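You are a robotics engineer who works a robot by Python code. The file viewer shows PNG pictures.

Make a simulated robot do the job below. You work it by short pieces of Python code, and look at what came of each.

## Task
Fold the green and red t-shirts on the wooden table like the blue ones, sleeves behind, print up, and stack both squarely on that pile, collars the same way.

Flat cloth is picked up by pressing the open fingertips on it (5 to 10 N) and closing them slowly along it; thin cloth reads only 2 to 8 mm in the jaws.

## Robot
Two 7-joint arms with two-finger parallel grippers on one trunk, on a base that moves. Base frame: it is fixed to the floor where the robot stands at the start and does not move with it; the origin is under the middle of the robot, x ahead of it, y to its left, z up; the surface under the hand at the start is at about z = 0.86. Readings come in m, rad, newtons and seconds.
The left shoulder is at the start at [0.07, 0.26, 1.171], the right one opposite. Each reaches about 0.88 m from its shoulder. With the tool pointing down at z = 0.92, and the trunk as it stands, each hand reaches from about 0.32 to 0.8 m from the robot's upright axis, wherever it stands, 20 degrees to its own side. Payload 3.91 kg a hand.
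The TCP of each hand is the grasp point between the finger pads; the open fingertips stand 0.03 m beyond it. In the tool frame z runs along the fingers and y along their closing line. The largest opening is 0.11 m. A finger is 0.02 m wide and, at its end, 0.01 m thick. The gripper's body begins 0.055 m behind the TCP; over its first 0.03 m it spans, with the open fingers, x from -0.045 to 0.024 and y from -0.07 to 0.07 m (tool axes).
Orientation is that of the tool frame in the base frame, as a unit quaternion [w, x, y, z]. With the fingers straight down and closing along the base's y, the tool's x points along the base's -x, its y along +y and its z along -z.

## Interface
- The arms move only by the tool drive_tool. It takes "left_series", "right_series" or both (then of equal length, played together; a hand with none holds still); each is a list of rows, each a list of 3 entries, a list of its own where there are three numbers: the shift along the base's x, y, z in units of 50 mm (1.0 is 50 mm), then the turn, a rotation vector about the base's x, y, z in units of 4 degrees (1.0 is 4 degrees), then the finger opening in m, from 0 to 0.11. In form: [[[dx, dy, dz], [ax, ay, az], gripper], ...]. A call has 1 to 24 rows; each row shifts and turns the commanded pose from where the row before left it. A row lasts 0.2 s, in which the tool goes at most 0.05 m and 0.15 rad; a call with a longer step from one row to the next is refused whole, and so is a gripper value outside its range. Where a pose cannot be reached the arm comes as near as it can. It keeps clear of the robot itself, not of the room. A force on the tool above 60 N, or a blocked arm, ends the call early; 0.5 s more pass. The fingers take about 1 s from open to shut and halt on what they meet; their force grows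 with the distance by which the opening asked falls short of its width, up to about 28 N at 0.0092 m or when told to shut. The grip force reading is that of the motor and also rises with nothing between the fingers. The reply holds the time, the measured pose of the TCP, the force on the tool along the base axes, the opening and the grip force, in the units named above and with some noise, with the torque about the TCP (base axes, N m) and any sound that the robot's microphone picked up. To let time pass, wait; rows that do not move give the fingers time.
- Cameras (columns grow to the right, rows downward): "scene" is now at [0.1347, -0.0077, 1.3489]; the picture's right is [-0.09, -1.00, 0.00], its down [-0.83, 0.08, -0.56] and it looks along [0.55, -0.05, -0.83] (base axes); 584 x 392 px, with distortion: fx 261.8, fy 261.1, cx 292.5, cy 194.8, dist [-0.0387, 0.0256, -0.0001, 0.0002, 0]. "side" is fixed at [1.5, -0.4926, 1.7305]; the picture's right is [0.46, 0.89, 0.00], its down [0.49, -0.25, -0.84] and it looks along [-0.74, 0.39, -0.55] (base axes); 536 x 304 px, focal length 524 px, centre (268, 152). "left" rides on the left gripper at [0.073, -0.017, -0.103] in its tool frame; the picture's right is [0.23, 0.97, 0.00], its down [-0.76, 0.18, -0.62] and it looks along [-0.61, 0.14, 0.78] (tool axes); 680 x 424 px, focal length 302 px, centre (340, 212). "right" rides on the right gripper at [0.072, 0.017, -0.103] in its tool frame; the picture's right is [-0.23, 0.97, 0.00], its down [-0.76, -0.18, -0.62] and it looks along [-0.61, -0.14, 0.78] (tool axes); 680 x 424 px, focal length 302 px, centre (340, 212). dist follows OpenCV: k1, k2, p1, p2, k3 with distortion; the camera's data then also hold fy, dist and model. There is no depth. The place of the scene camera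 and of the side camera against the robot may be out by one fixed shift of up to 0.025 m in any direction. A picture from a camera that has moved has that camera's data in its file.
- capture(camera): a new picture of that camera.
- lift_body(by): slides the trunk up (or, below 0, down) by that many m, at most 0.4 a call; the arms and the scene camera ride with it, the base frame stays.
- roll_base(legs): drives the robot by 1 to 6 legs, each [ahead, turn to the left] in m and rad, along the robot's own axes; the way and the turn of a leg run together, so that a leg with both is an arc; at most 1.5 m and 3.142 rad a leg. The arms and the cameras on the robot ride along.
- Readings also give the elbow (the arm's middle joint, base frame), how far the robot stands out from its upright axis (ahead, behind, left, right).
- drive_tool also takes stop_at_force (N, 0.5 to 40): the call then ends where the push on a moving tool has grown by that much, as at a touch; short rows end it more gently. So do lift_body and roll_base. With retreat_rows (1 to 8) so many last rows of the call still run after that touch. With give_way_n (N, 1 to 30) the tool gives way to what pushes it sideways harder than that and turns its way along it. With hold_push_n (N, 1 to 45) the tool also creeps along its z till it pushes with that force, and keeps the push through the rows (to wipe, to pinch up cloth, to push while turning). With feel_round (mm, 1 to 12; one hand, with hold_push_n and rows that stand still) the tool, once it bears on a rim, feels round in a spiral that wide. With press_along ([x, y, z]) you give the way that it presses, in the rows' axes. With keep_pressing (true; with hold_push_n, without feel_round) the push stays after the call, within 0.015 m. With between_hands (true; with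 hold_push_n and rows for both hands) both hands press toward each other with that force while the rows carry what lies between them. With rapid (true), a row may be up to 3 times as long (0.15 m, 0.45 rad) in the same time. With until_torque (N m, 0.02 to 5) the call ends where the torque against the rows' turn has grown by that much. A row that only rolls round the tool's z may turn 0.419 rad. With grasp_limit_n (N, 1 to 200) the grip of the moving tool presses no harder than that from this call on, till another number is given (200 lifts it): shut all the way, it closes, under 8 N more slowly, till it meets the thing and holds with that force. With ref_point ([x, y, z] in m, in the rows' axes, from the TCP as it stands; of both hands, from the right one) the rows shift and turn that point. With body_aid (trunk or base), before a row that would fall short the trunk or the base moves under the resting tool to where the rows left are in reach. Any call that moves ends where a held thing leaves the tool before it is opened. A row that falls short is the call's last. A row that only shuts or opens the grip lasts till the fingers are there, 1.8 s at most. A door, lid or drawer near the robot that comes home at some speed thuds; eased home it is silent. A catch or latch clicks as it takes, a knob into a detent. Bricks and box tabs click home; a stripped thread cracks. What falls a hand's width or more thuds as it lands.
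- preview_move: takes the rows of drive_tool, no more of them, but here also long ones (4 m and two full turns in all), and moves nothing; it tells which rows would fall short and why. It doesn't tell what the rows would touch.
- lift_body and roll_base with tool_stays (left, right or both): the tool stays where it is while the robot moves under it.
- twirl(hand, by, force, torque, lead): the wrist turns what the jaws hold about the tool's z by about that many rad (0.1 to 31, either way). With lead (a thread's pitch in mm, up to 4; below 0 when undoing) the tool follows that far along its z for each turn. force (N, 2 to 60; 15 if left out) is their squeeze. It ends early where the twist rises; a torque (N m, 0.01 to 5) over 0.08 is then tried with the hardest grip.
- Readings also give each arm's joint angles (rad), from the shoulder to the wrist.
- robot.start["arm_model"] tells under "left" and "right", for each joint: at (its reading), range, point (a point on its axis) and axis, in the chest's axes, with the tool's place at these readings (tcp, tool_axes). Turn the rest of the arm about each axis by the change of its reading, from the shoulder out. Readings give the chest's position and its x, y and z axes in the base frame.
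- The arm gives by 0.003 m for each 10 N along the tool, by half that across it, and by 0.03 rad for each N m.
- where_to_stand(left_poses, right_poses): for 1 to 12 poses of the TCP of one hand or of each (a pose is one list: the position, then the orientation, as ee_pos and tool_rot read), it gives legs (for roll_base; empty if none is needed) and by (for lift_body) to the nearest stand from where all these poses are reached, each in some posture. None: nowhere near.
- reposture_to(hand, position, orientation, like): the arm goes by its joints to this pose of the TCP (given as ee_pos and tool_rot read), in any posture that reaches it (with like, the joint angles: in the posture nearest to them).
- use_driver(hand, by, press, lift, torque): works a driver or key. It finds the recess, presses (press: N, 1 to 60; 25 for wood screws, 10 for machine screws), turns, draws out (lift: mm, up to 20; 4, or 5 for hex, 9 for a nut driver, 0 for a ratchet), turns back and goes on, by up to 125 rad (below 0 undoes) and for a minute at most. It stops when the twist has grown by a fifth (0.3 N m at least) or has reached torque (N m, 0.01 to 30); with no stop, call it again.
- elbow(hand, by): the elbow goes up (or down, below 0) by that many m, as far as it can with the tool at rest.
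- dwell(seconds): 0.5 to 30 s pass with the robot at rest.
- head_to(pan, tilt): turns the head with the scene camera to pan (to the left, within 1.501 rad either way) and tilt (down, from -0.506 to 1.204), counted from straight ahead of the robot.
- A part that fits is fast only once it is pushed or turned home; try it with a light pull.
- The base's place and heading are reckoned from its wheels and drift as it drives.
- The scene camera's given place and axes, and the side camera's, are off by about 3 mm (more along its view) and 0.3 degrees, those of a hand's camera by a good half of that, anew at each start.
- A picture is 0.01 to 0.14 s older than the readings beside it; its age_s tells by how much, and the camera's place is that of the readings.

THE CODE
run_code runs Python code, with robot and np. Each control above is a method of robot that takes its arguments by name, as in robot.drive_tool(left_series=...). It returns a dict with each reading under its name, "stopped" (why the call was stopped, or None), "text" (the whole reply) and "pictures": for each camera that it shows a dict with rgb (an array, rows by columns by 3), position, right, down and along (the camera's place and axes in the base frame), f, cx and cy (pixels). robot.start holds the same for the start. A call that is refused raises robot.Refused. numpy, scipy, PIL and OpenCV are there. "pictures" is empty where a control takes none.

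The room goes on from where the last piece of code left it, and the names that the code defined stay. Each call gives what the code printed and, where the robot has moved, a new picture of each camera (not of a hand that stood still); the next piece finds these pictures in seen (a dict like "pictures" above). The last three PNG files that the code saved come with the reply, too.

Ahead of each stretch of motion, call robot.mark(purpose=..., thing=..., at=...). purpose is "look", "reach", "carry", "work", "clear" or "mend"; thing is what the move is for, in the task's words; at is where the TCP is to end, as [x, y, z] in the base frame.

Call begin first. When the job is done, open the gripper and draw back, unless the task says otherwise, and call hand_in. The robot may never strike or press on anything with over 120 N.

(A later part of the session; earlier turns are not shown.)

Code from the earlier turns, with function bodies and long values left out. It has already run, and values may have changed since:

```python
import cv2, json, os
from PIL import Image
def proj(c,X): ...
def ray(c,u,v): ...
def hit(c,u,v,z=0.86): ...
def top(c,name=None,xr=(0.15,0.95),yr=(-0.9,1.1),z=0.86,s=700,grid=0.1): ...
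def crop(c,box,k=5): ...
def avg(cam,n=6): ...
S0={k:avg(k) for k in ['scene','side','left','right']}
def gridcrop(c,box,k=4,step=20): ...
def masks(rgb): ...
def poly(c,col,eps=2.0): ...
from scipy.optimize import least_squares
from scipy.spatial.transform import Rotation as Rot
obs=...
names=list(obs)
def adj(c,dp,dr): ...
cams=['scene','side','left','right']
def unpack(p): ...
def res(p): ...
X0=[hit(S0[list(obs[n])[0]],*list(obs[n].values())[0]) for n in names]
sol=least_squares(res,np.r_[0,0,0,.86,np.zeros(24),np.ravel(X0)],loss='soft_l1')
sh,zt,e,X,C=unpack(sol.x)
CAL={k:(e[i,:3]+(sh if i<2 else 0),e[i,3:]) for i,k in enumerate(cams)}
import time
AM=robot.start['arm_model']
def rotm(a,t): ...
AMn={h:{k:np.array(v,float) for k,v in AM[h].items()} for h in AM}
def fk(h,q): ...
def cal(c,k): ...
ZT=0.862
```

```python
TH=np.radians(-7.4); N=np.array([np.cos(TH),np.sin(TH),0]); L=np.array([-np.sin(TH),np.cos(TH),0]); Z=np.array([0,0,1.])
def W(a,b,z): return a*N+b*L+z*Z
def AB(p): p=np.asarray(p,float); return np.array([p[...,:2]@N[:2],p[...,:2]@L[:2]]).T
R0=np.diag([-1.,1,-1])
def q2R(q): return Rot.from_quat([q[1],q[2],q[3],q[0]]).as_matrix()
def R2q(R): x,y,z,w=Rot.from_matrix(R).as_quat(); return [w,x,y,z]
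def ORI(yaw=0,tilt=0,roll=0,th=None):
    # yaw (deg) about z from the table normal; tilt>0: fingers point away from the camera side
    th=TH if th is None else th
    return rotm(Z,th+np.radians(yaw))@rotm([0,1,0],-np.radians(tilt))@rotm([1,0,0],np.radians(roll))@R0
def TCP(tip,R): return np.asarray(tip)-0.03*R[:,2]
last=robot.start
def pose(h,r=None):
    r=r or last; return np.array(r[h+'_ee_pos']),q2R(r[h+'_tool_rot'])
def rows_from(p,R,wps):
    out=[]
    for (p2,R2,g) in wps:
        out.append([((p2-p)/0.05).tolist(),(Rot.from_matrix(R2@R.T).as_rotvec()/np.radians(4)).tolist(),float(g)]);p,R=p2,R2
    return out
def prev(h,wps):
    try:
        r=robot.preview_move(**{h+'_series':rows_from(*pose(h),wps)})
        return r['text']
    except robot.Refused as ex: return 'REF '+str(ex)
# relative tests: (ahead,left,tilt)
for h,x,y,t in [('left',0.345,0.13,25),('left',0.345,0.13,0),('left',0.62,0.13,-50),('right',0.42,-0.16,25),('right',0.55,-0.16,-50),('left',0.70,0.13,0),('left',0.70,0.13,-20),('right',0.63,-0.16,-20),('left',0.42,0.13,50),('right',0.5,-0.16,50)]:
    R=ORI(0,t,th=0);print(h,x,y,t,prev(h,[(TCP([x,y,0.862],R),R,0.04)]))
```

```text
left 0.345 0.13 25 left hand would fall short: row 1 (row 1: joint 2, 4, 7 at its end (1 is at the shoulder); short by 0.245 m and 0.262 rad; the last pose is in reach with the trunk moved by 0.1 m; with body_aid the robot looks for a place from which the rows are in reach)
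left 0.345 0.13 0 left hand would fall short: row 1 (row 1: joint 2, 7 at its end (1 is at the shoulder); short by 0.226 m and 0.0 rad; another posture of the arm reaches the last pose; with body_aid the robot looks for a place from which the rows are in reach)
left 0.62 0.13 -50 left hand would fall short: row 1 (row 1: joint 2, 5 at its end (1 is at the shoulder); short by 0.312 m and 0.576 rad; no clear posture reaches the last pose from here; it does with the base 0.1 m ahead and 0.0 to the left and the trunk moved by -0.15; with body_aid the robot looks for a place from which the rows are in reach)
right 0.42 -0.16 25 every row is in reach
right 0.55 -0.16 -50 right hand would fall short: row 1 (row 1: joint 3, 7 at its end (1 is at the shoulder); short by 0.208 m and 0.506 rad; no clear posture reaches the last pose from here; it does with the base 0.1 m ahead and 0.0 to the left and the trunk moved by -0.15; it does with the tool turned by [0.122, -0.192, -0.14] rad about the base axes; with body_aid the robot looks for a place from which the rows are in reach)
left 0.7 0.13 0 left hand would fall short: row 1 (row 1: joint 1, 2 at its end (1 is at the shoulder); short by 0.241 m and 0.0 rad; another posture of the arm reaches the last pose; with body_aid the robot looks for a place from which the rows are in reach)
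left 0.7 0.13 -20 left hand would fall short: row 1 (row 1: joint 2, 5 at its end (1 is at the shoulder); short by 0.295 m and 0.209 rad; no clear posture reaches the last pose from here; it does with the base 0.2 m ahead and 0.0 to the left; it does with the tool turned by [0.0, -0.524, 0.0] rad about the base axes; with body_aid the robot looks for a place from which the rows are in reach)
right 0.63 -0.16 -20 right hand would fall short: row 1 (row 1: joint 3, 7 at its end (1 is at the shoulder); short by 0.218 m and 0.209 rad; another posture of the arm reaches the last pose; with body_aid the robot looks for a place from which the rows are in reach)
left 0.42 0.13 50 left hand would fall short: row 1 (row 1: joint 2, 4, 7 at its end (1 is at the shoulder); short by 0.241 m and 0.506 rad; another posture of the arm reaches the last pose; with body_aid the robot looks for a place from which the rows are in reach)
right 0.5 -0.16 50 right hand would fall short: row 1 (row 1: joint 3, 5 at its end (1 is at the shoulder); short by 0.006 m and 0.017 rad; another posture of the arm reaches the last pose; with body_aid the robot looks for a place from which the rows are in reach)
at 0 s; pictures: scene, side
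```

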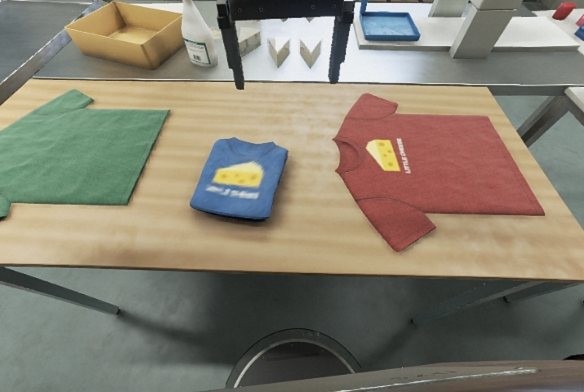

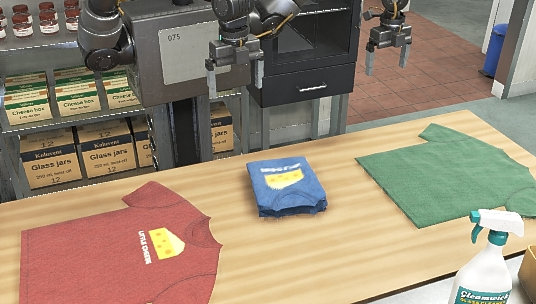

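```python
LIM=AMn['left']['range']
def ik(h,p,R,q0,it=60,pull=None):
    q=np.array(q0,float)
    for i in range(it):
        P_,R_,pts,axs=fk(h,q)
        e=np.r_[p-P_,0.3*Rot.from_matrix(R@R_.T).as_rotvec()]
        if np.linalg.norm(e)<2e-4 and (pull is None or i>12): break
        J=np.vstack([np.cross(axs,P_-pts).T,0.3*axs.T])
        Ji=J.T@np.linalg.inv(J@J.T+1e-4*np.eye(6))
        dq=Ji@e
        if pull is not None and i<it-8:
            g=pull(q); dq+= (np.eye(7)-Ji@J)@g
        m=np.abs(dq).max()
        if m>0.4: dq*=0.4/m
        q=np.clip(q+dq,LIM[:,0],LIM[:,1])
    return q,np.linalg.norm(e)
def margin(q): return np.minimum(q-LIM[:,0],LIM[:,1]-q).min()
rng=np.random.default_rng(0)
def sols(h,p,R,n=60):
    out=[]
    for i in range(n):
        q,e=ik(h,p,R,rng.uniform(LIM[:,0],LIM[:,1]),40)
        if e<1e-3: out.append(q)
    return out
for zc in [1.17,1.30]:
  for x,y,t in [(0.345,0.13,20),(0.5,0.13,0),(0.55,0.13,-45),(0.70,0.13,0),(0.42,0.13,45)]:
    R=ORI(0,t,th=0);p=TCP([x,y,0.862-zc],R)
    s=sols('left',p,R,80)
    s=sorted(s,key=lambda q:fk('left',q)[2][3][2])
    print(zc,x,y,t,len(s))
    for q in s[::max(1,len(s)//6)]: print('   ',q.round(2),'elb',(fk('left',q)[2][3]+[0,0,zc]).round(2),round(margin(q),2))
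```

```text
1.17 0.345 0.13 20 0
1.17 0.5 0.13 0 0
1.17 0.55 0.13 -45 0
1.17 0.7 0.13 0 21
    [ 1.03 -0.18 -0.03  0.87 -0.19 -1.92  0.35] elb [0.41 0.19 1.01] 0.09
    [ 1.06 -0.17 -0.27  0.82  0.48 -1.92 -0.17] elb [0.41 0.19 1.01] 0.09
    [ 1.08 -0.19  0.12  0.78 -0.61 -1.91  0.68] elb [0.41 0.19 1.02] 0.09
    [ 1.14 -0.21 -0.35  0.63  0.89 -1.88 -0.54] elb [0.42 0.17 1.04] 0.13
    [ 1.18 -0.23 -0.33  0.53  1.   -1.84 -0.65] elb [0.42 0.16 1.06] 0.17
    [ 1.2  -0.24 -0.32  0.5   1.03 -1.82 -0.68] elb [0.42 0.16 1.06] 0.16
    [ 1.35 -0.31 -0.02  0.19  1.15 -1.52 -0.84] elb [0.43 0.14 1.12] 0.09
1.17 0.42 0.13 45 3
    [ 0.48  0.45 -1.08  2.51 -0.16 -1.99  1.28] elb [0.25 0.4  0.86] 0.0
    [ 0.72  0.52 -1.39  2.51  0.05 -1.99  1.37] elb [0.3  0.42 0.91] 0.0
    [ 0.99  0.52 -1.75  2.51  0.28 -1.98  1.46] elb [0.35 0.42 0.98] 0.0
1.3 0.345 0.13 20 29
    [-0.11  0.13 -0.5   2.34 -0.37 -1.89  0.86] elb [0.06 0.29 0.92] 0.11
    [-0.23 -0.4   0.09  2.34 -1.14 -1.88  0.82] elb [0.02 0.11 0.95] 0.0
    [-0.23 -0.4   0.09  2.34 -1.14 -1.88  0.82] elb [0.02 0.11 0.95] 0.0
    [ 0.56  0.52 -1.59  2.34  0.71 -1.89  0.91] elb [0.25 0.42 1.01] 0.12
    [ 0.77  0.49 -1.89  2.34  0.97 -1.89  0.92] elb [0.31 0.41 1.04] 0.12
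    [ 1.09  0.3  -2.4   2.34  1.47 -1.87  0.93] elb [0.39 0.35 1.11] 0.0
    [ 1.44 -0.03 -2.26  2.35 -1.47 -0.8  -2.21] elb [0.44 0.23 1.23] 0.0
    [ 1.64 -0.25 -2.57  2.34 -1.01 -0.82 -2.22] elb [0.43 0.15 1.3 ] 0.0
1.3 0.5 0.13 0 4
    [ 1.26  0.31 -1.57  1.56 -1.47 -0.29  2.8 ] elb [0.42 0.35 1.19] 0.0
    [ 1.26  0.31 -1.57  1.56 -1.47 -0.29  2.8 ] elb [0.42 0.35 1.19] 0.0
    [ 1.27  0.31 -1.59  1.56 -1.45 -0.28  2.8 ] elb [0.42 0.35 1.19] 0.01
    [ 1.36  0.31 -1.75  1.59 -1.33 -0.2   2.85] elb [0.43 0.34 1.22] 0.13
1.3 0.55 0.13 -45 0
1.3 0.7 0.13 0 26
    [ 1.   -0.15 -0.11  0.53 -0.15 -1.54  0.34] elb [0.4  0.2  1.12] 0.25
    [ 1.04 -0.23 -0.08  0.42  0.44 -1.47 -0.2 ] elb [0.4  0.17 1.14] 0.17
    [ 1.09 -0.25 -0.04  0.33  0.54 -1.41 -0.29] elb [0.41 0.17 1.16] 0.15
    [ 1.14 -0.26  0.03  0.21  0.58 -1.33 -0.35] elb [0.42 0.16 1.18] 0.14
    [ 1.16 -0.26  0.04  0.19  0.58 -1.31 -0.35] elb [0.42 0.16 1.18] 0.14
    [ 1.2  -0.12 -0.22  0.12 -0.58 -1.27  0.75] elb [0.43 0.21 1.19] 0.08
    [ 1.21 -0.12 -0.22  0.1  -0.57 -1.26  0.74] elb [0.43 0.21 1.19] 0.07
1.3 0.42 0.13 45 29
    [-0.11 -0.02 -0.81  2.2   1.47 -0.95 -0.88] elb [0.05 0.23 0.92] 0.0
    [-0.21 -0.15 -0.64  2.2   1.25 -0.93 -0.9 ] elb [0.02 0.19 0.93] 0.21
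    [ 0.24  0.32 -0.76  2.2  -1.47 -1.74  2.27] elb [0.18 0.36 0.95] 0.0
    [-0.34 -0.39 -0.37  2.21  0.88 -0.9  -0.96] elb [-0.02  0.1   0.97] 0.01
    [-0.35 -0.4  -0.36  2.21  0.87 -0.9  -0.96] elb [-0.02  0.1   0.97] 0.0
    [ 0.78  0.54 -1.67  2.22 -0.46 -1.69  2.11] elb [0.31 0.43 1.06] 0.3
    [ 1.12  0.43 -2.22  2.22  0.17 -1.68  1.98] elb [0.38 0.4  1.13] 0.29
    [ 1.21  0.35 -2.4   2.22  0.41 -1.69  1.94] elb [0.4  0.37 1.15] 0.16
at 0 s; pictures: none, as the robot has not moved
```

```python
def Rx_(a):
    c,s=np.cos(a),np.sin(a);o=np.ones_like(a);z=0*o;return np.stack([np.stack([o,z,z],-1),np.stack([z,c,-s],-1),np.stack([z,s,c],-1)],-2)
def Ry_(a):
    c,s=np.cos(a),np.sin(a);o=np.ones_like(a);z=0*o;return np.stack([np.stack([c,z,s],-1),np.stack([z,o,z],-1),np.stack([-s,z,c],-1)],-2)
def Rz_(a):
    c,s=np.cos(a),np.sin(a);o=np.ones_like(a);z=0*o;return np.stack([np.stack([c,-s,z],-1),np.stack([s,c,z],-1),np.stack([z,z,o],-1)],-2)
q4g=np.linspace(0.0,2.7,400)
s4x=0.031-0.031*np.cos(q4g)+0.378*np.sin(q4g); s4z=0.232+0.031*np.sin(q4g)+0.378*np.cos(q4g); s4n=np.hypot(s4x,s4z)
i0=s4n.argmax()
q7g=np.linspace(-3.0,3.0,151); q6g=np.linspace(-2.0,2.0,61)
A76=Rz_(-q7g)[:,None]@Ry_(q6g)[None]
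MY=np.diag([1.,-1,1])
def aik(h,p,R):
    # p,R in chest frame -> all solutions (n,7), elbow (n,3)
    G=R@R0.T
    if h=='right': p=MY@p; G=MY@G@MY
    S=np.array([0.07,0.26,0]); v=G.T@(S-p-0.19*G[:,2])
    def F(A):
        d=np.einsum('...ji,j->...i',A,v)-[0,0,0.078]; n=np.linalg.norm(d,axis=-1)
        q4=np.interp(-n,-s4n[i0:],q4g[i0:],left=np.nan,right=np.nan)
        return d,q4,d[...,0]-np.interp(q4,q4g,s4x)
    d,q4,f=F(A76)
    i,j=np.nonzero(f[:,:-1]*f[:,1:]<0)
    if len(i)==0: return np.zeros((0,7)),np.zeros((0,3))
    q7=q7g[i];q6=q6g[j]+(q6g[1]-q6g[0])*f[i,j]/(f[i,j]-f[i,j+1])
    A=Rz_(-q7)@Ry_(q6);d,q4,f=F(A);sz=np.sign(np.interp(q4,q4g,s4z))
    q5=np.arctan2(d[:,1]*sz,d[:,2]*sz)
    G3=G@A@Rx_(-q5)@Ry_(q4)
    E=S+G3@np.array([0.031,0,-0.378])
    q2=np.arcsin(np.clip(-G3[:,1,2],-1,1));q1=-np.arctan2(G3[:,0,2],G3[:,2,2]);q3=np.arctan2(G3[:,1,0],G3[:,1,1])
    wrap=lambda a,lo:(a-lo)%(2*np.pi)+lo
    Q=np.vstack([np.c_[wrap(q1,-2.2),q2,q3,q4,q5,q6,q7],np.c_[wrap(q1+np.pi,-2.2),wrap(np.pi-q2,-2),wrap(q3+np.pi,-np.pi),q4,q5,q6,q7]]);E=np.vstack([E,E])
    if h=='right': E=E@MY
    ok=(np.minimum(Q-LIM[:,0],LIM[:,1]-Q).min(1)>0)
    return Q[ok],E[ok]
def marg(Q): return np.minimum(Q-LIM[:,0],LIM[:,1]-Q).min(-1)
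p,R=pose('right');Q,E=aik('right',p-[0,0,1.171],R);print(len(Q),Q[np.abs(Q-last['right_joint angles']).sum(1).argmin()].round(2))
import matplotlib; matplotlib.use('Agg'); import matplotlib.pyplot as plt
xs=np.arange(0.25,0.85,0.04);ys=np.arange(0.5,-0.25,-0.05)
def rmap(zc,yaw,t,sel):
    M=np.zeros((len(xs),len(ys)))
    for i,x in enumerate(xs):
        for j,y in enumerate(ys):
            R=rotm([0,1,0],-np.radians(t))@rotm(Z,np.radians(yaw))@R0
            Q,E=aik('left',TCP([x,y,0.862-zc],R),R)
            k=sel(Q)&(E[:,2]+zc>0.96)&(E[:,1]>0.2)
            M[i,j]=marg(Q[k]).max() if k.any() else np.nan
    return M
for name,yaw,sel in [('a.png',0,lambda Q:Q[:,1]<1.57),('b.png',180,lambda Q:Q[:,1]<9),('c.png',0,lambda Q:Q[:,1]>1.57)]:
    fig,ax=plt.subplots(4,5,figsize=(14,9))
    for i,zc in enumerate([1.1,1.2,1.3,1.41]):
        for j,t in enumerate([-45,-25,0,25,45]):
            ax[i,j].imshow(rmap(zc,yaw,t,sel),origin='lower',extent=[ys[0]+.025,ys[-1]-.025,xs[0]-.02,xs[-1]+.02],vmin=0,vmax=0.6);ax[i,j].set_title(f'{name} yaw{yaw} zc{zc} t{t}',fontsize=9)
    plt.tight_layout();plt.savefig(name,dpi=90);plt.close()
```

```text
10 [ 2.7  -0.09 -2.36  1.71 -0.48  1.   -2.8 ]
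Traceback (most recent call last):
  File "code8", line 39, in <module>
    import matplotlib; matplotlib.use('Agg'); import matplotlib.pyplot as plt
    ^^^^^^^^^^^^^^^^^
ModuleNotFoundError: No module named 'matplotlib'
at 0 s; pictures: none, as the robot has not moved
```

```python
xs=np.arange(0.25,0.851,0.05);ys=np.arange(0.5,-0.251,-0.05)
def rmap(zc,yaw,t,sel):
    M=np.zeros((len(xs),len(ys)))
    for i,x in enumerate(xs):
        for j,y in enumerate(ys):
            R=rotm([0,1,0],-np.radians(t))@rotm(Z,np.radians(yaw))@R0
            Q,E=aik('left',TCP([x,y,0.862-zc],R),R)
            k=sel(Q)&(E[:,2]+zc>0.96)&(E[:,1]>0.2)
            M[i,j]=marg(Q[k]).max() if k.any() else np.nan
    return M
def tile(M,title,k=14):
    im=cv2.applyColorMap((np.clip(np.nan_to_num(M)/0.6,0,1)*255).astype(np.uint8),cv2.COLORMAP_VIRIDIS)[...,::-1].copy()
    im[np.isnan(M)]=255
    im=cv2.resize(im[::-1],None,fx=k,fy=k,interpolation=cv2.INTER_NEAREST)
    im=cv2.copyMakeBorder(im,18,16,28,4,cv2.BORDER_CONSTANT,value=(220,220,220))
    cv2.putText(im,title,(30,13),0,0.42,(0,0,0),1)
    for i,x in enumerate(xs[::-1]):
        if i%2==1: cv2.putText(im,'%.1f'%x,(2,18+i*k+11),0,0.38,(0,0,0),1)
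    for j,y in enumerate(ys):
        if j%2==0: cv2.putText(im,'%.1f'%y,(24+j*k,im.shape[0]-3),0,0.33,(0,0,0),1)
    return im
t0=time.time()
for name,yaw,sel in [('a.png',0,lambda Q:(Q[:,1]<1.57)&(Q[:,5]<-0.5)),('b.png',180,lambda Q:Q[:,1]<9),('c.png',0,lambda Q:Q[:,5]>-0.5)]:
    im=np.vstack([np.hstack([tile(rmap(zc,yaw,t,sel),f'{name} yaw{yaw} zc{zc} t{t}') for t in [-45,-25,0,25,45]]) for zc in [1.1,1.2,1.3,1.41]])
    Image.fromarray(im).save(name)
print(time.time()-t0)
```

```text
7.459793567657471
at 0 s; pictures: a.png, b.png, c.png
```

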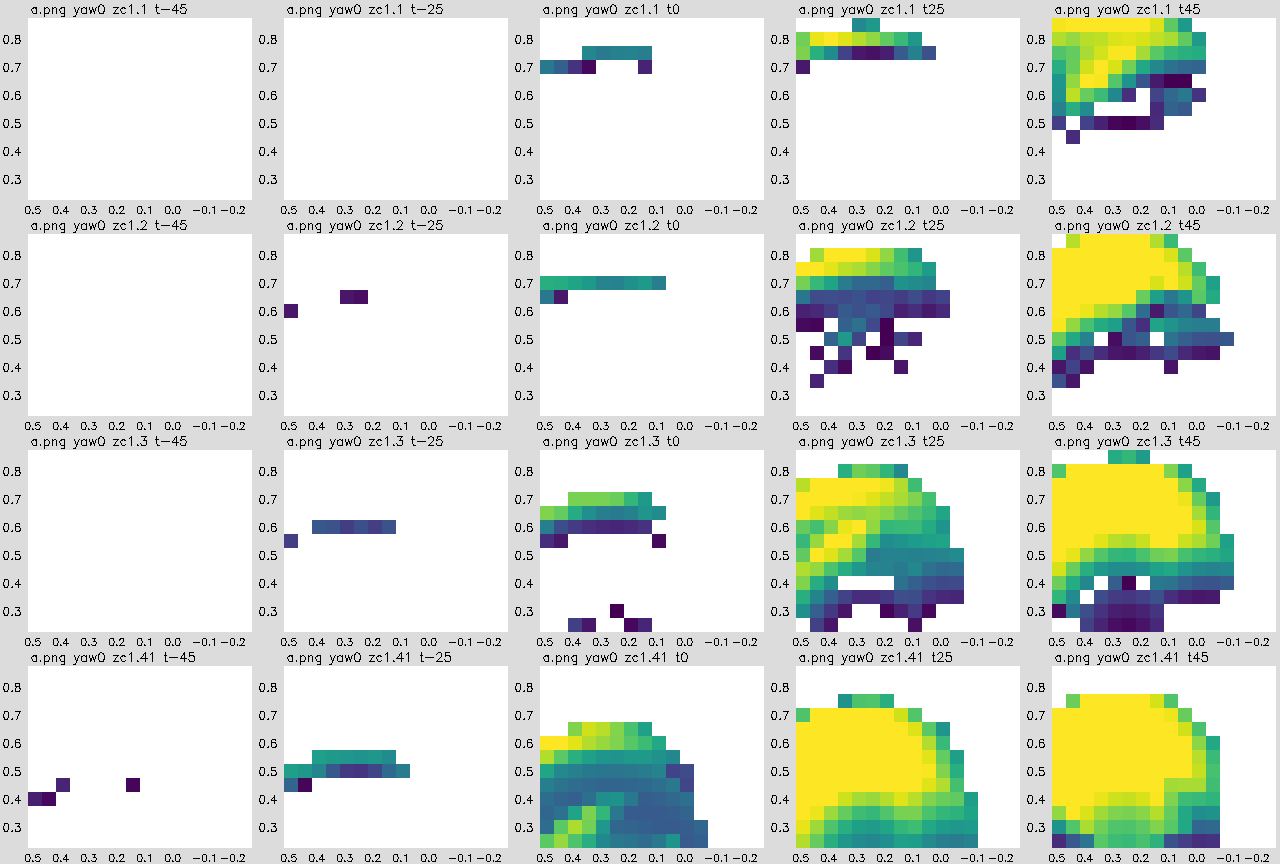

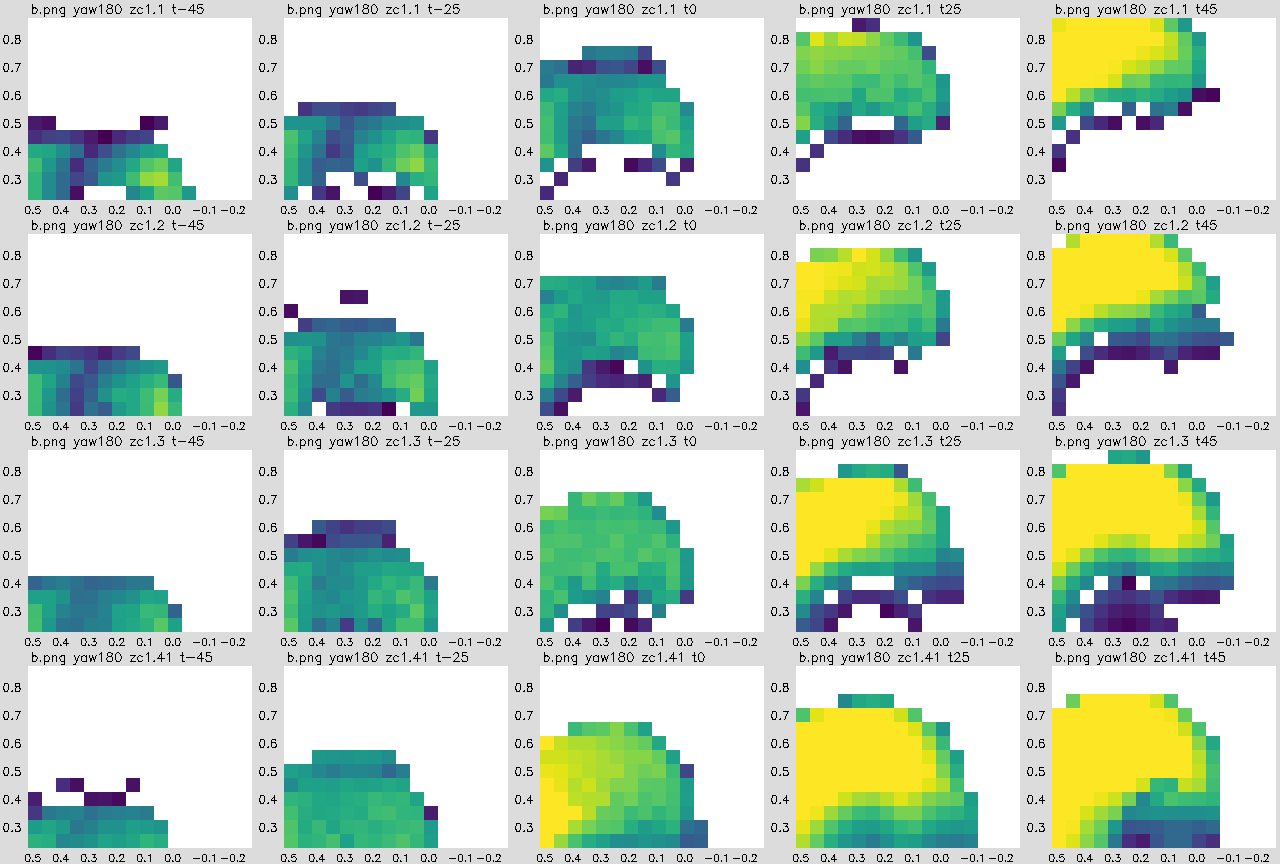

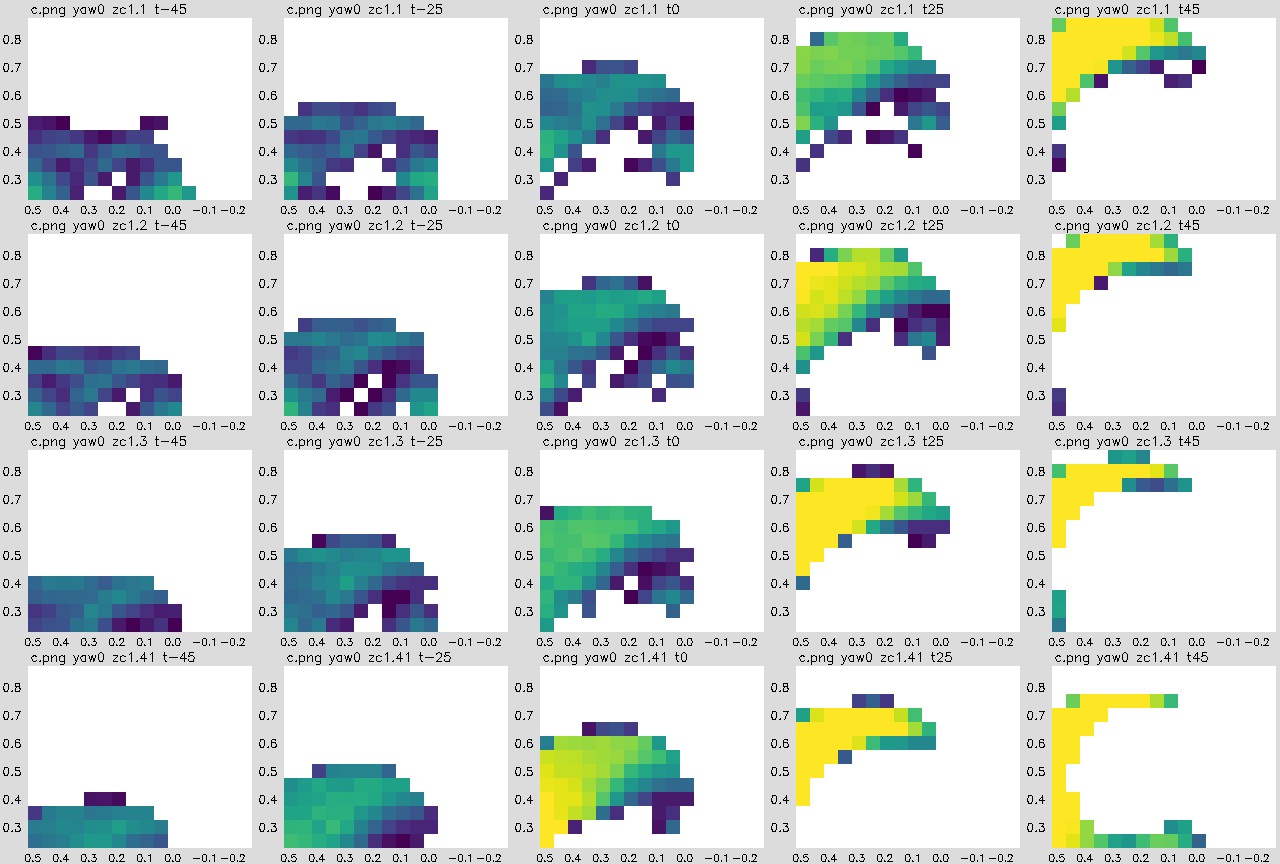

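```python
def segd(p,q,r,s):
    u=q-p;v=s-r;w=p-r;a=u@u;b=u@v;c=v@v;d=u@w;e=v@w;D=a*c-b*b
    t=np.clip((b*e-c*d)/D,0,1) if D>1e-9 else 0
    k=np.clip((b*t+e)/c,0,1) if c>1e-9 else 0
    t=np.clip((b*k-d)/a,0,1) if a>1e-9 else 0
    return np.linalg.norm(p+t*u-r-k*v)
def best(h,p,R,sel=None,qprev=None):
    Q,E=aik(h,p,R)
    k=(Q[:,1]<1.57)&(Q[:,5]<-0.5)&(np.abs(E[:,1])>0.17) if sel is None else sel(Q,E)
    if not k.any(): return None
    Q=Q[k];s=np.minimum(marg(Q),0.5)-0.05*np.abs(Q[:,4])-0.02*np.abs(Q[:,6])
    if qprev is not None: s=s-0.1*np.linalg.norm(Q-qprev,axis=1)
    return Q[s.argmax()]
zc=1.425
for h,pts in [('left',[(0.36,.127,.13,35),(0.332,.127,0,35),(0.38,.127,.09,30),(0.47,.127,.12,20),(0.55,.127,.08,5),(0.60,.127,.015,0),(0.60,.127,.015,-8)]),('right',[(0.42,-.167,.13,35),(0.41,-.167,0,35),(0.47,-.167,.055,20),(0.53,-.167,.015,0),(0.53,-.167,.015,-8)])]:
    q=None
    for x,y,z,t in pts:
        R=ORI(0,t,th=0);q=best(h,TCP([x,y,0.862+z-zc],R),R,qprev=q)
        print(h,x,y,z,t,None if q is None else (q.round(2),marg(q).round(2),(fk(h,q)[2][3]+[0,0,zc]).round(2)))
```

```text
left 0.36 0.127 0.13 35 (array([ 0.46,  0.57, -1.37,  2.35, -0.24, -1.77,  1.64]), np.float64(0.16), array([0.22, 0.44, 1.13]))
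left 0.332 0.127 0 35 (array([ 0.84,  0.38, -2.12,  1.99, -0.45, -1.55,  2.52]), np.float64(0.45), array([0.33, 0.37, 1.17]))
left 0.38 0.127 0.09 30 (array([ 0.41,  0.55, -1.35,  2.2 ,  0.06, -1.65,  1.32]), np.float64(0.31), array([0.21, 0.43, 1.12]))
left 0.47 0.127 0.12 20 (array([ 0.18,  0.12, -0.55,  2.02,  0.04, -1.81,  0.52]), np.float64(0.2), array([0.16, 0.29, 1.06]))
left 0.55 0.127 0.08 5 (array([ 0.39, -0.09, -0.29,  1.5 ,  0.03, -1.82,  0.28]), np.float64(0.19), array([0.24, 0.22, 1.09]))
left 0.6 0.127 0.015 0 (array([ 0.58, -0.13, -0.2 ,  0.98, -0.04, -1.57,  0.28]), np.float64(0.27), array([0.3 , 0.2 , 1.13]))
left 0.6 0.127 0.015 -8 (array([ 0.7 , -0.16, -0.14,  0.74, -0.07, -1.59,  0.28]), np.float64(0.24), array([0.33, 0.2 , 1.16]))
right 0.42 -0.167 0.13 35 (array([ 0.54,  0.65, -1.44,  2.27,  0.31, -1.62,  1.16]), np.float64(0.24), array([ 0.24, -0.47,  1.15]))
right 0.41 -0.167 0 35 (array([ 0.58,  0.6 , -1.8 ,  1.91,  0.58, -1.28,  1.2 ]), np.float64(0.61), array([ 0.25, -0.45,  1.15]))
right 0.47 -0.167 0.055 20 (array([ 0.06,  0.14, -0.43,  1.91,  0.05, -1.59,  0.4 ]), np.float64(0.42), array([ 0.12, -0.3 ,  1.05]))
right 0.53 -0.167 0.015 0 (array([ 0.34, -0.07, -0.19,  1.38, -0.  , -1.72,  0.2 ]), np.float64(0.28), array([ 0.23, -0.23,  1.08]))
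right 0.53 -0.167 0.015 -8 (array([ 0.43, -0.09, -0.15,  1.23,  0.02, -1.81,  0.16]), np.float64(0.2), array([ 0.25, -0.22,  1.1 ]))
at 0 s; pictures: none, as the robot has not moved
```

```python
def show(r,keys=('ee_pos','contact_force','grip_width','joint angles')):
    global last
    last=r
    print('stopped',r['stopped'],'clock',r['clock'],'base',r['robot x, y, heading'],'chest',r['chest position'])
    for h in ['left','right']: print(' ',h,[np.round(r[h+'_'+k],3).tolist() for k in keys if h+'_'+k in r])
    return r
robot.mark(purpose='reach',thing='green t-shirt',at=[0.42,-0.167,1.02])
r=show(robot.lift_body(by=0.25))
zc=r['chest position'][2]
for h,tip in [('right',[0.42,-0.167,0.99]),('left',[0.37,0.135,0.98])]:
    R=ORI(0,30,th=0);p=TCP(tip,R)
    q=best(h,p-[0,0,zc],R,sel=lambda Q,E:(Q[:,1]<1.57)&(Q[:,5]<-0.5)&(np.abs(E[:,1])>0.25)&(np.abs(Q[:,2])<1.2));print(q.round(2))
    robot.mark(purpose='reach',thing='green t-shirt',at=p.tolist())
    try:
        r=show(robot.reposture_to(hand=h,position=p.tolist(),orientation=R2q(R),like=q.tolist()))
    except robot.Refused as ex:
        print('REF',ex);break
robot.mark(purpose='look',thing='way to the green t-shirt',at=list(map(float,last['left_ee_pos'])))
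r=show(robot.head_to(pan=1.25,tilt=0.95));print(r['text'])
```

```text
stopped None clock 3.7 base [0.002, 0.0005, 0.001] chest [0.0005, 0.0005, 1.4205]
  left [[0.429, 0.466, 1.375], [-0.1, 0.1, -0.2], 0.11, [-0.325, 2.354, 0.361, 1.902, -1.215, 0.658, 2.302]]
  right [[0.457, -0.019, 1.433], [0.1, 0.1, -0.1], 0.11, [2.698, -0.087, -2.363, 1.705, -0.471, 1.004, -2.798]]
[ 0.21  0.49 -0.93  2.27  0.22 -1.7   0.8 ]
stopped None clock 10.3 base [0.002, 0.0005, 0.001] chest [-0.0, 0.0002, 1.4213]
  left [[0.428, 0.466, 1.376], [0.0, 0.1, -0.1], 0.11, [-0.325, 2.354, 0.361, 1.902, -1.215, 0.658, 2.302]]
  right [[0.405, -0.167, 1.016], [0.2, 0.1, 0.0], 0.11, [0.192, 0.496, -0.904, 2.269, 0.194, -1.681, 0.801]]
Traceback (most recent call last):
  File "code11", line 13, in <module>
    q=best(h,p-[0,0,zc],R,sel=lambda Q,E:(Q[:,1]<1.57)&(Q[:,5]<-0.5)&(np.abs(E[:,1])>0.25)&(np.abs(Q[:,2])<1.2));print(q.round(2))
                                                                                                                       ^^^^^^^
AttributeError: 'NoneType' object has no attribute 'round'
at 10 s; pictures: scene, right, left, side
```

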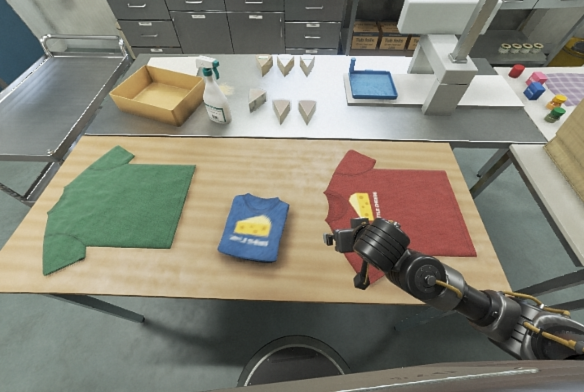

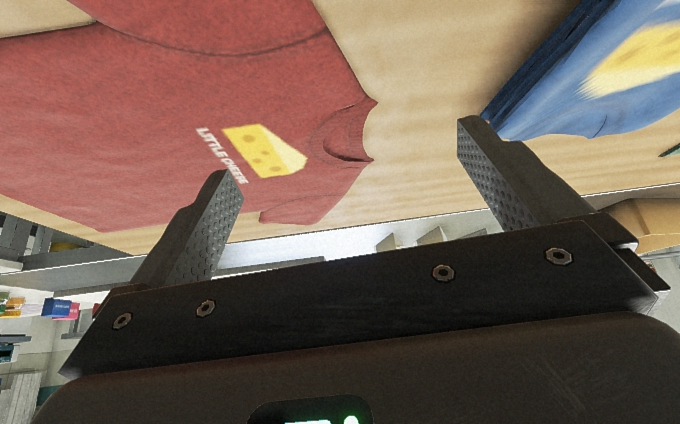

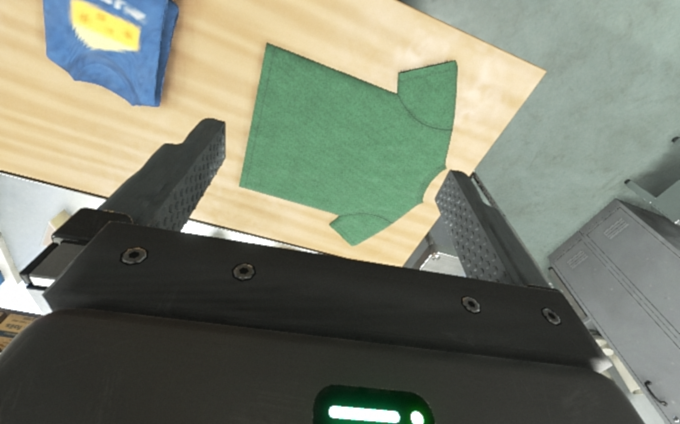

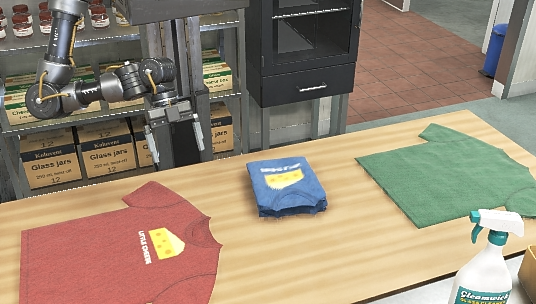

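```python
h='left';R=ORI(0,30,th=0);p=TCP([0.39,0.16,0.98],R)
q=best(h,p-[0,0,zc],R,sel=lambda Q,E:(Q[:,1]<1.57)&(Q[:,5]<-0.5)&(np.abs(E[:,1])>0.25)&(np.abs(Q[:,2])<1.35));print(q.round(2))
robot.mark(purpose='reach',thing='green t-shirt',at=p.tolist())
r=show(robot.reposture_to(hand=h,position=p.tolist(),orientation=R2q(R),like=q.tolist()))
robot.mark(purpose='look',thing='way to the green t-shirt',at=p.tolist())
r=show(robot.head_to(pan=1.2,tilt=0.95));print(r['text'])
```

```text
Traceback (most recent call last):
  File "code12", line 3, in <module>
    q=best(h,p-[0,0,zc],R,sel=lambda Q,E:(Q[:,1]<1.57)&(Q[:,5]<-0.5)&(np.abs(E[:,1])>0.25)&(np.abs(Q[:,2])<1.35));print(q.round(2))
                                                                                                                        ^^^^^^^
AttributeError: 'NoneType' object has no attribute 'round'
at 10 s; pictures: none, as the robot has not moved
```

```python
Q,E=aik('left',p-[0,0,zc],R);k=Q[:,1]<1.57
for q,e in list(zip(Q[k],E[k]))[::2]: print(q.round(2),e.round(2),marg(q).round(2))
```

```text
at 10 s; pictures: none, as the robot has not moved
```

```python
h='left';R=ORI(0,30,th=0);p=TCP([0.38,0.135,0.98],R)
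q,e=ik(h,p-[0,0,zc],R,last['right_joint angles']);print(q.round(2),e)
assert e<1e-3
robot.mark(purpose='reach',thing='green t-shirt',at=p.tolist())
r=show(robot.reposture_to(hand=h,position=p.tolist(),orientation=R2q(R),like=q.tolist()))
robot.mark(purpose='look',thing='way to the green t-shirt',at=p.tolist())
r=show(robot.head_to(pan=1.2,tilt=0.95));print(r['text'])
```

```text
[ 0.28  0.52 -1.11  2.3  -0.02 -1.73  1.2 ] 5.246535245548876e-07
stopped None clock 14.5 base [0.002, 0.0005, 0.001] chest [0.0002, 0.0002, 1.4207]
  left [[0.365, 0.135, 1.006], [1.3, 0.2, -1.6], 0.11, [0.269, 0.51, -1.096, 2.297, -0.033, -1.733, 1.192]]
  right [[0.405, -0.167, 1.016], [0.0, 0.0, -0.2], 0.11, [0.192, 0.496, -0.902, 2.271, 0.192, -1.682, 0.799]]
stopped None clock 16.4 base [0.002, 0.0005, 0.001] chest [0.0002, -0.0, 1.4205]
  left [[0.366, 0.135, 1.006], [1.2, 0.0, -1.5], 0.11, [0.269, 0.511, -1.096, 2.299, -0.031, -1.733, 1.192]]
  right [[0.405, -0.167, 1.016], [0.1, 0.1, -0.3], 0.11, [0.192, 0.494, -0.902, 2.271, 0.194, -1.684, 0.798]]
clock: 16.4
left_ee_pos: [0.3655, 0.1354, 1.0057]
left_tool_rot: [0.257, 0.0, 0.966, 0.0]
left_contact_force: [1.2, 0.0, -1.5]
left_ft_torque: [0.04, 0.01, 0.0]
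left_grip_width: 0.11
left_gripper_force: 0.1
left_joint angles: [0.269, 0.511, -1.096, 2.299, -0.031, -1.733, 1.192]
left_elbow: [0.175, 0.421, 1.093]
right_ee_pos: [0.4051, -0.1667, 1.016]
right_tool_rot: [0.26, -0.002, 0.966, 0.0]
right_contact_force: [0.1, 0.1, -0.3]
right_ft_torque: [-0.02, 0.01, 0.0]
right_grip_width: 0.11
right_gripper_force: 0.1
right_joint angles: [0.192, 0.494, -0.902, 2.271, 0.194, -1.684, 0.798]
right_elbow: [0.155, -0.418, 1.086]
trunk travel left (down, up): [-0.931, 0.009]
robot x, y, heading: [0.002, 0.0005, 0.001]
stands out: [0.43, 0.28, 0.5, 0.5]
chest position: [0.0002, -0.0, 1.4205]
chest axes: [[1.0, 0.0, -0.0001], [0.0, 1.0, 0.0], [0.0001, 0.0, 1.0]]
head pan, tilt: [1.201, 0.949]
at 16 s; pictures: scene, left, side
```

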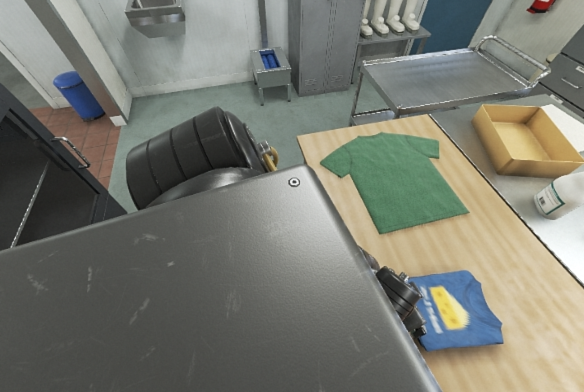

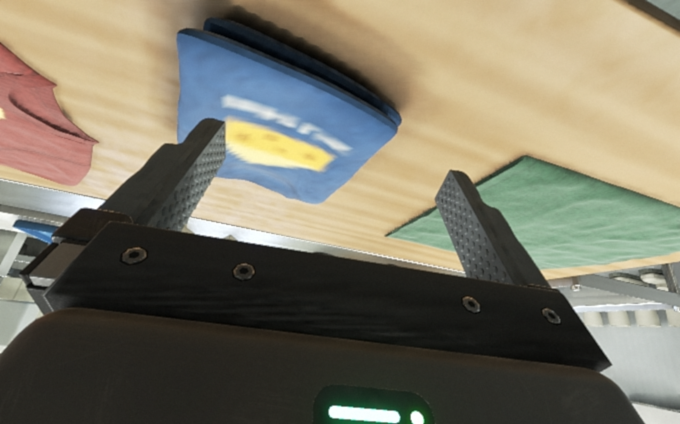

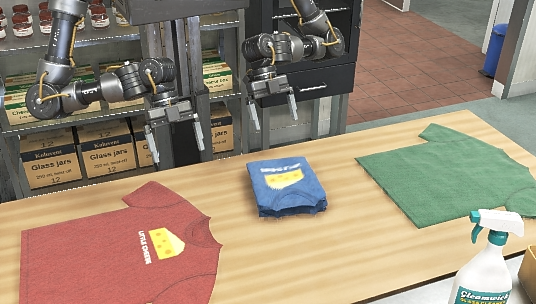

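```python
sc=dict(seen['scene']);sc['position']=np.array(sc['position'])+sh
sd=cal(seen['side'],'side')
def tri(rs):
    A=sum(np.eye(3)-np.outer(d,d) for o,d in rs);b=sum((np.eye(3)-np.outer(d,d))@o for o,d in rs);X=np.linalg.solve(A,b)
    return X,max(np.linalg.norm(np.cross(X-o,d)) for o,d in rs)
for uv in [(0,85),(105,190),(126,211),(70,148)]:
  for uv2 in [(353,91),(357,62),(361,10)]:
    X,e=tri([ray(sc,*uv),ray(sd,*uv2)]);print(uv,uv2,X.round(2),AB(X).round(2),round(e,3))
crop(seen['left'],(160,0,420,220),4).save('a.png')
```

```text
(0, 85) (353, 91) [-0.18  0.77  1.02] [-0.27  0.74] 0.299
(0, 85) (357, 62) [-0.34  0.95  0.98] [-0.46  0.9 ] 0.237
(0, 85) (361, 10) [-0.47  1.09  1.03] [-0.61  1.02] 0.119
(105, 190) (353, 91) [-0.54  1.16  0.48] [-0.69  1.08] 0.062
(105, 190) (357, 62) [-0.45  1.05  0.67] [-0.58  0.98] 0.007
(105, 190) (361, 10) [-0.27  0.83  0.97] [-0.37  0.79] 0.066
(126, 211) (353, 91) [-0.43  1.03  0.51] [-0.56  0.96] 0.004
(126, 211) (357, 62) [-0.33  0.91  0.71] [-0.45  0.86] 0.04
(126, 211) (361, 10) [-0.18  0.72  1.01] [-0.27  0.69] 0.096
(70, 148) (353, 91) [-0.53  1.18  0.62] [-0.68  1.1 ] 0.181
(70, 148) (357, 62) [-0.53  1.17  0.71] [-0.67  1.09] 0.11
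(70, 148) (361, 10) [-0.41  1.01  0.95] [-0.53  0.95] 0.006
at 16 s; pictures: a.png
```

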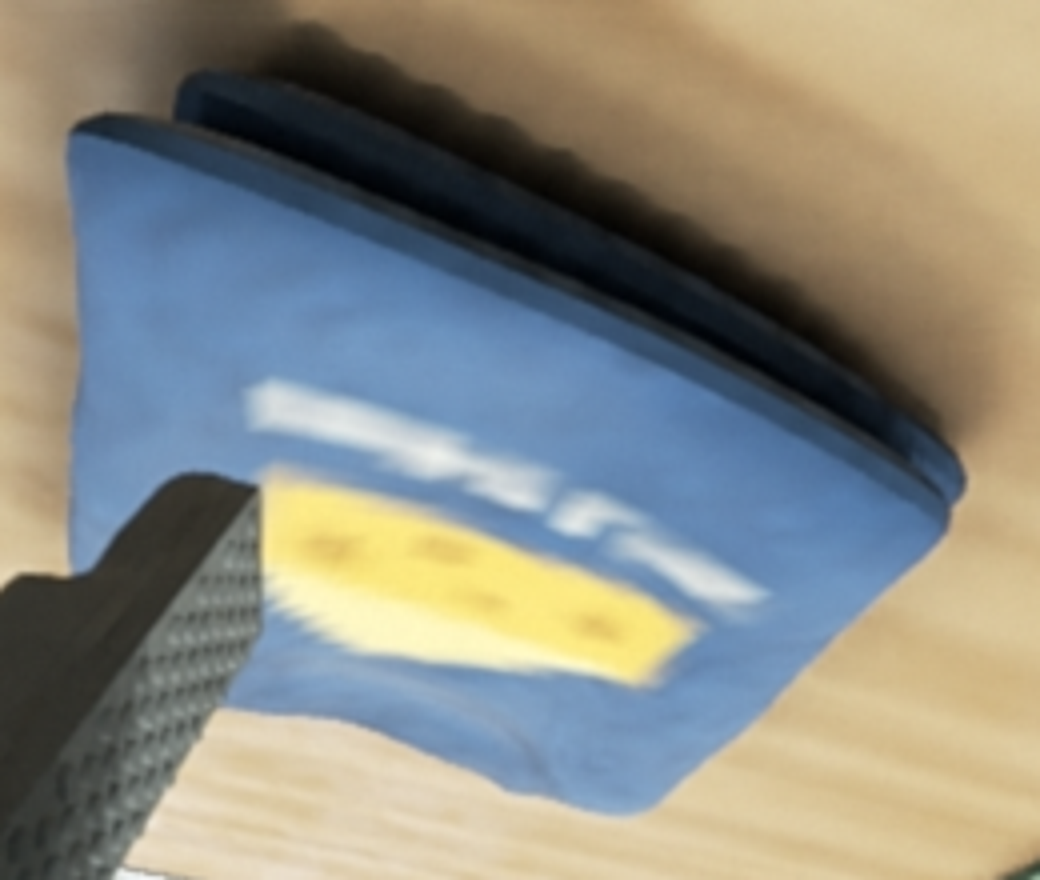

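```python
robot.mark(purpose='reach',thing='green t-shirt',at=W(0.44,0.73,1.006).tolist())
a1=np.pi/2+TH-0.001
r=show(robot.roll_base(legs=[[0.09*a1,a1],[0.51,0],[0,-np.pi/2]]))
r=show(robot.head_to(pan=0.0,tilt=1.0))
print(AB(r['robot x, y, heading'][:2]),np.degrees(r['robot x, y, heading'][2]))
```

```text
stopped None clock 26.8 base [0.1454, 0.5768, -0.088] chest [0.1454, 0.5806, 1.4205]
  left [[0.521, 0.682, 1.006], [1.0, 0.0, -1.5], 0.11, [0.269, 0.511, -1.098, 2.299, -0.035, -1.733, 1.196]]
  right [[0.534, 0.378, 1.016], [0.2, -0.1, -0.1], 0.11, [0.188, 0.492, -0.897, 2.269, 0.195, -1.682, 0.792]]
stopped None clock 28.6 base [0.1455, 0.5768, -0.088] chest [0.1455, 0.5802, 1.4205]
  left [[0.521, 0.682, 1.006], [1.0, 0.1, -1.4], 0.11, [0.269, 0.511, -1.098, 2.299, -0.035, -1.733, 1.196]]
  right [[0.534, 0.378, 1.015], [0.2, 0.0, 0.0], 0.11, [0.188, 0.492, -0.897, 2.269, 0.195, -1.682, 0.792]]
[0.06999885 0.59073569] -5.042028597151244
at 29 s; pictures: scene, right, left, side
```

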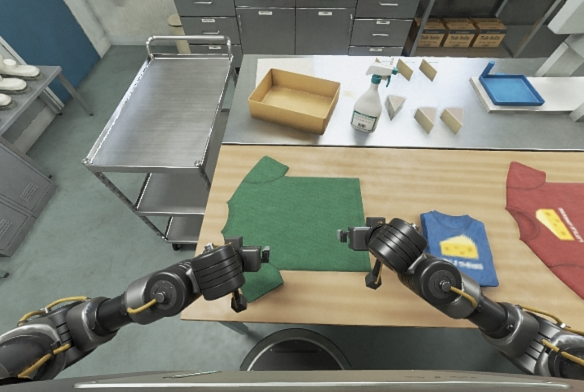

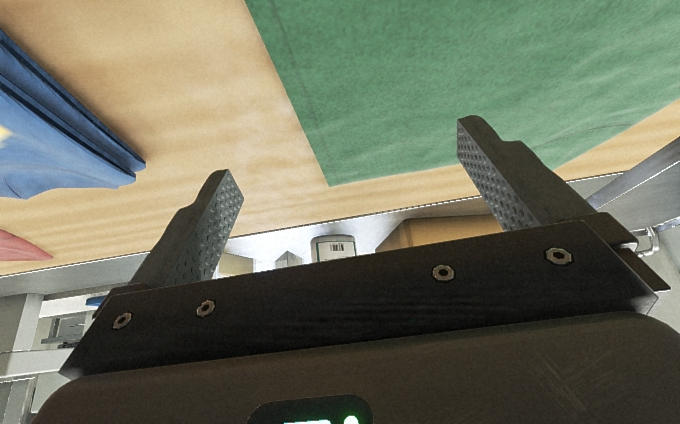

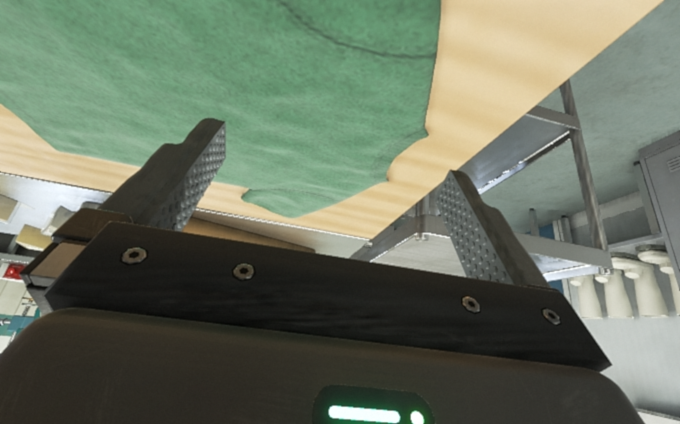

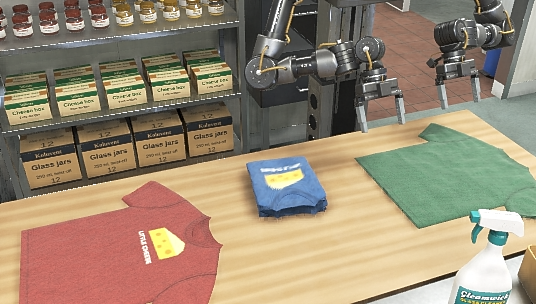

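```python
def Rc(c): return np.array([c['right'],c['down'],c['along']]).T
dr_cam=Rc(S0['scene']).T@CAL['scene'][1]
DR=np.zeros(3)  # true = Rz(DR[2])@(told-piv)+piv+DR[:2]
piv=np.array([0.5,0.5,0])
def t2w(p): return (np.asarray(p)-piv)@rotm(Z,DR[2]).T+piv+[DR[0],DR[1],0]
def w2t(p): return (np.asarray(p)-piv-[DR[0],DR[1],0])@rotm(Z,DR[2])+piv
def cal(c,k):
    if k=='side': return adj(c,*CAL['side'])
    if k=='scene': c=adj(c,rotm(Z,last['robot x, y, heading'][2])@CAL['scene'][0],Rc(c)@dr_cam)
    c=adj(c,0,[0,0,DR[2]]);c['position']=t2w(c['position']);return c
def ttop(c,ar,br,z=0.862,s=1400,grid=0.05,marks=()):
    H=int((ar[1]-ar[0])*s);Wd=int((br[1]-br[0])*s)
    A=ar[1]-np.arange(H)/s;B=br[1]-np.arange(Wd)/s
    X=A[:,None,None]*N+B[None,:,None]*L+z*Z
    uv=proj(c,X).astype(np.float32)
    im=cv2.remap(np.ascontiguousarray(c['rgb']),uv[...,0],uv[...,1],cv2.INTER_CUBIC)
    ov=im.copy();ga=np.arange(np.ceil(ar[0]/grid-1e-6)*grid,ar[1],grid);gb=np.arange(np.ceil(br[0]/grid-1e-6)*grid,br[1],grid)
    for x in ga: r=int(round((ar[1]-x)*s)); cv2.line(ov,(0,r),(Wd,r),(255,255,255),1)
    for y in gb: q=int(round((br[1]-y)*s)); cv2.line(ov,(q,0),(q,H),(255,255,255),1)
    im=cv2.addWeighted(ov,0.22,im,0.78,0)
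    for x in ga: cv2.putText(im,'%.2f'%x,(2,int((ar[1]-x)*s)-2),0,0.4,(0,0,255),1)
    for y in gb: cv2.putText(im,'%.2f'%y,(int((br[1]-y)*s)+2,12),0,0.4,(0,0,255),1)
    for pl in marks:
        pl=np.array(pl);cv2.polylines(im,[np.c_[(br[1]-pl[:,1])*s,(ar[1]-pl[:,0])*s].round().astype(np.int32)],True,(255,0,255),1)
    return im
def save(im,n): Image.fromarray(im).save(n)
GO=[(0.4378,0.4027),(0.4347,0.6595),(0.397,0.649),(0.3405,0.740),(0.5453,0.848),(0.6527,0.852),(0.864,0.7395),(0.805,0.649),(0.767,0.66),(0.7693,0.4045)]
RO=[(0.4387,-0.5208),(0.4377,-0.2547),(0.4013,-0.273),(0.346,-0.180),(0.548,-0.068),(0.658,-0.068),(0.866,-0.184),(0.812,-0.272),(0.768,-0.255),(0.770,-0.524)]
TB=[(0.2995,0.908),(0.905,0.908),(0.905,-0.57),(0.2995,-0.57)]
sc=avg('scene',4)
save(ttop(cal(sc,'scene'),(0.25,0.95),(-0.35,0.95),s=1100,marks=[GO,RO,TB]),'a.png')
save(np.hstack([ttop(cal(seen['left'],'left'),(0.35,0.95),(0.55,0.95),marks=[GO,TB]),ttop(cal(seen['right'],'right'),(0.35,0.95),(0.15,0.6),marks=[GO,TB])]),'b.png')
```

```text
at 29 s; pictures: a.png, b.png
```

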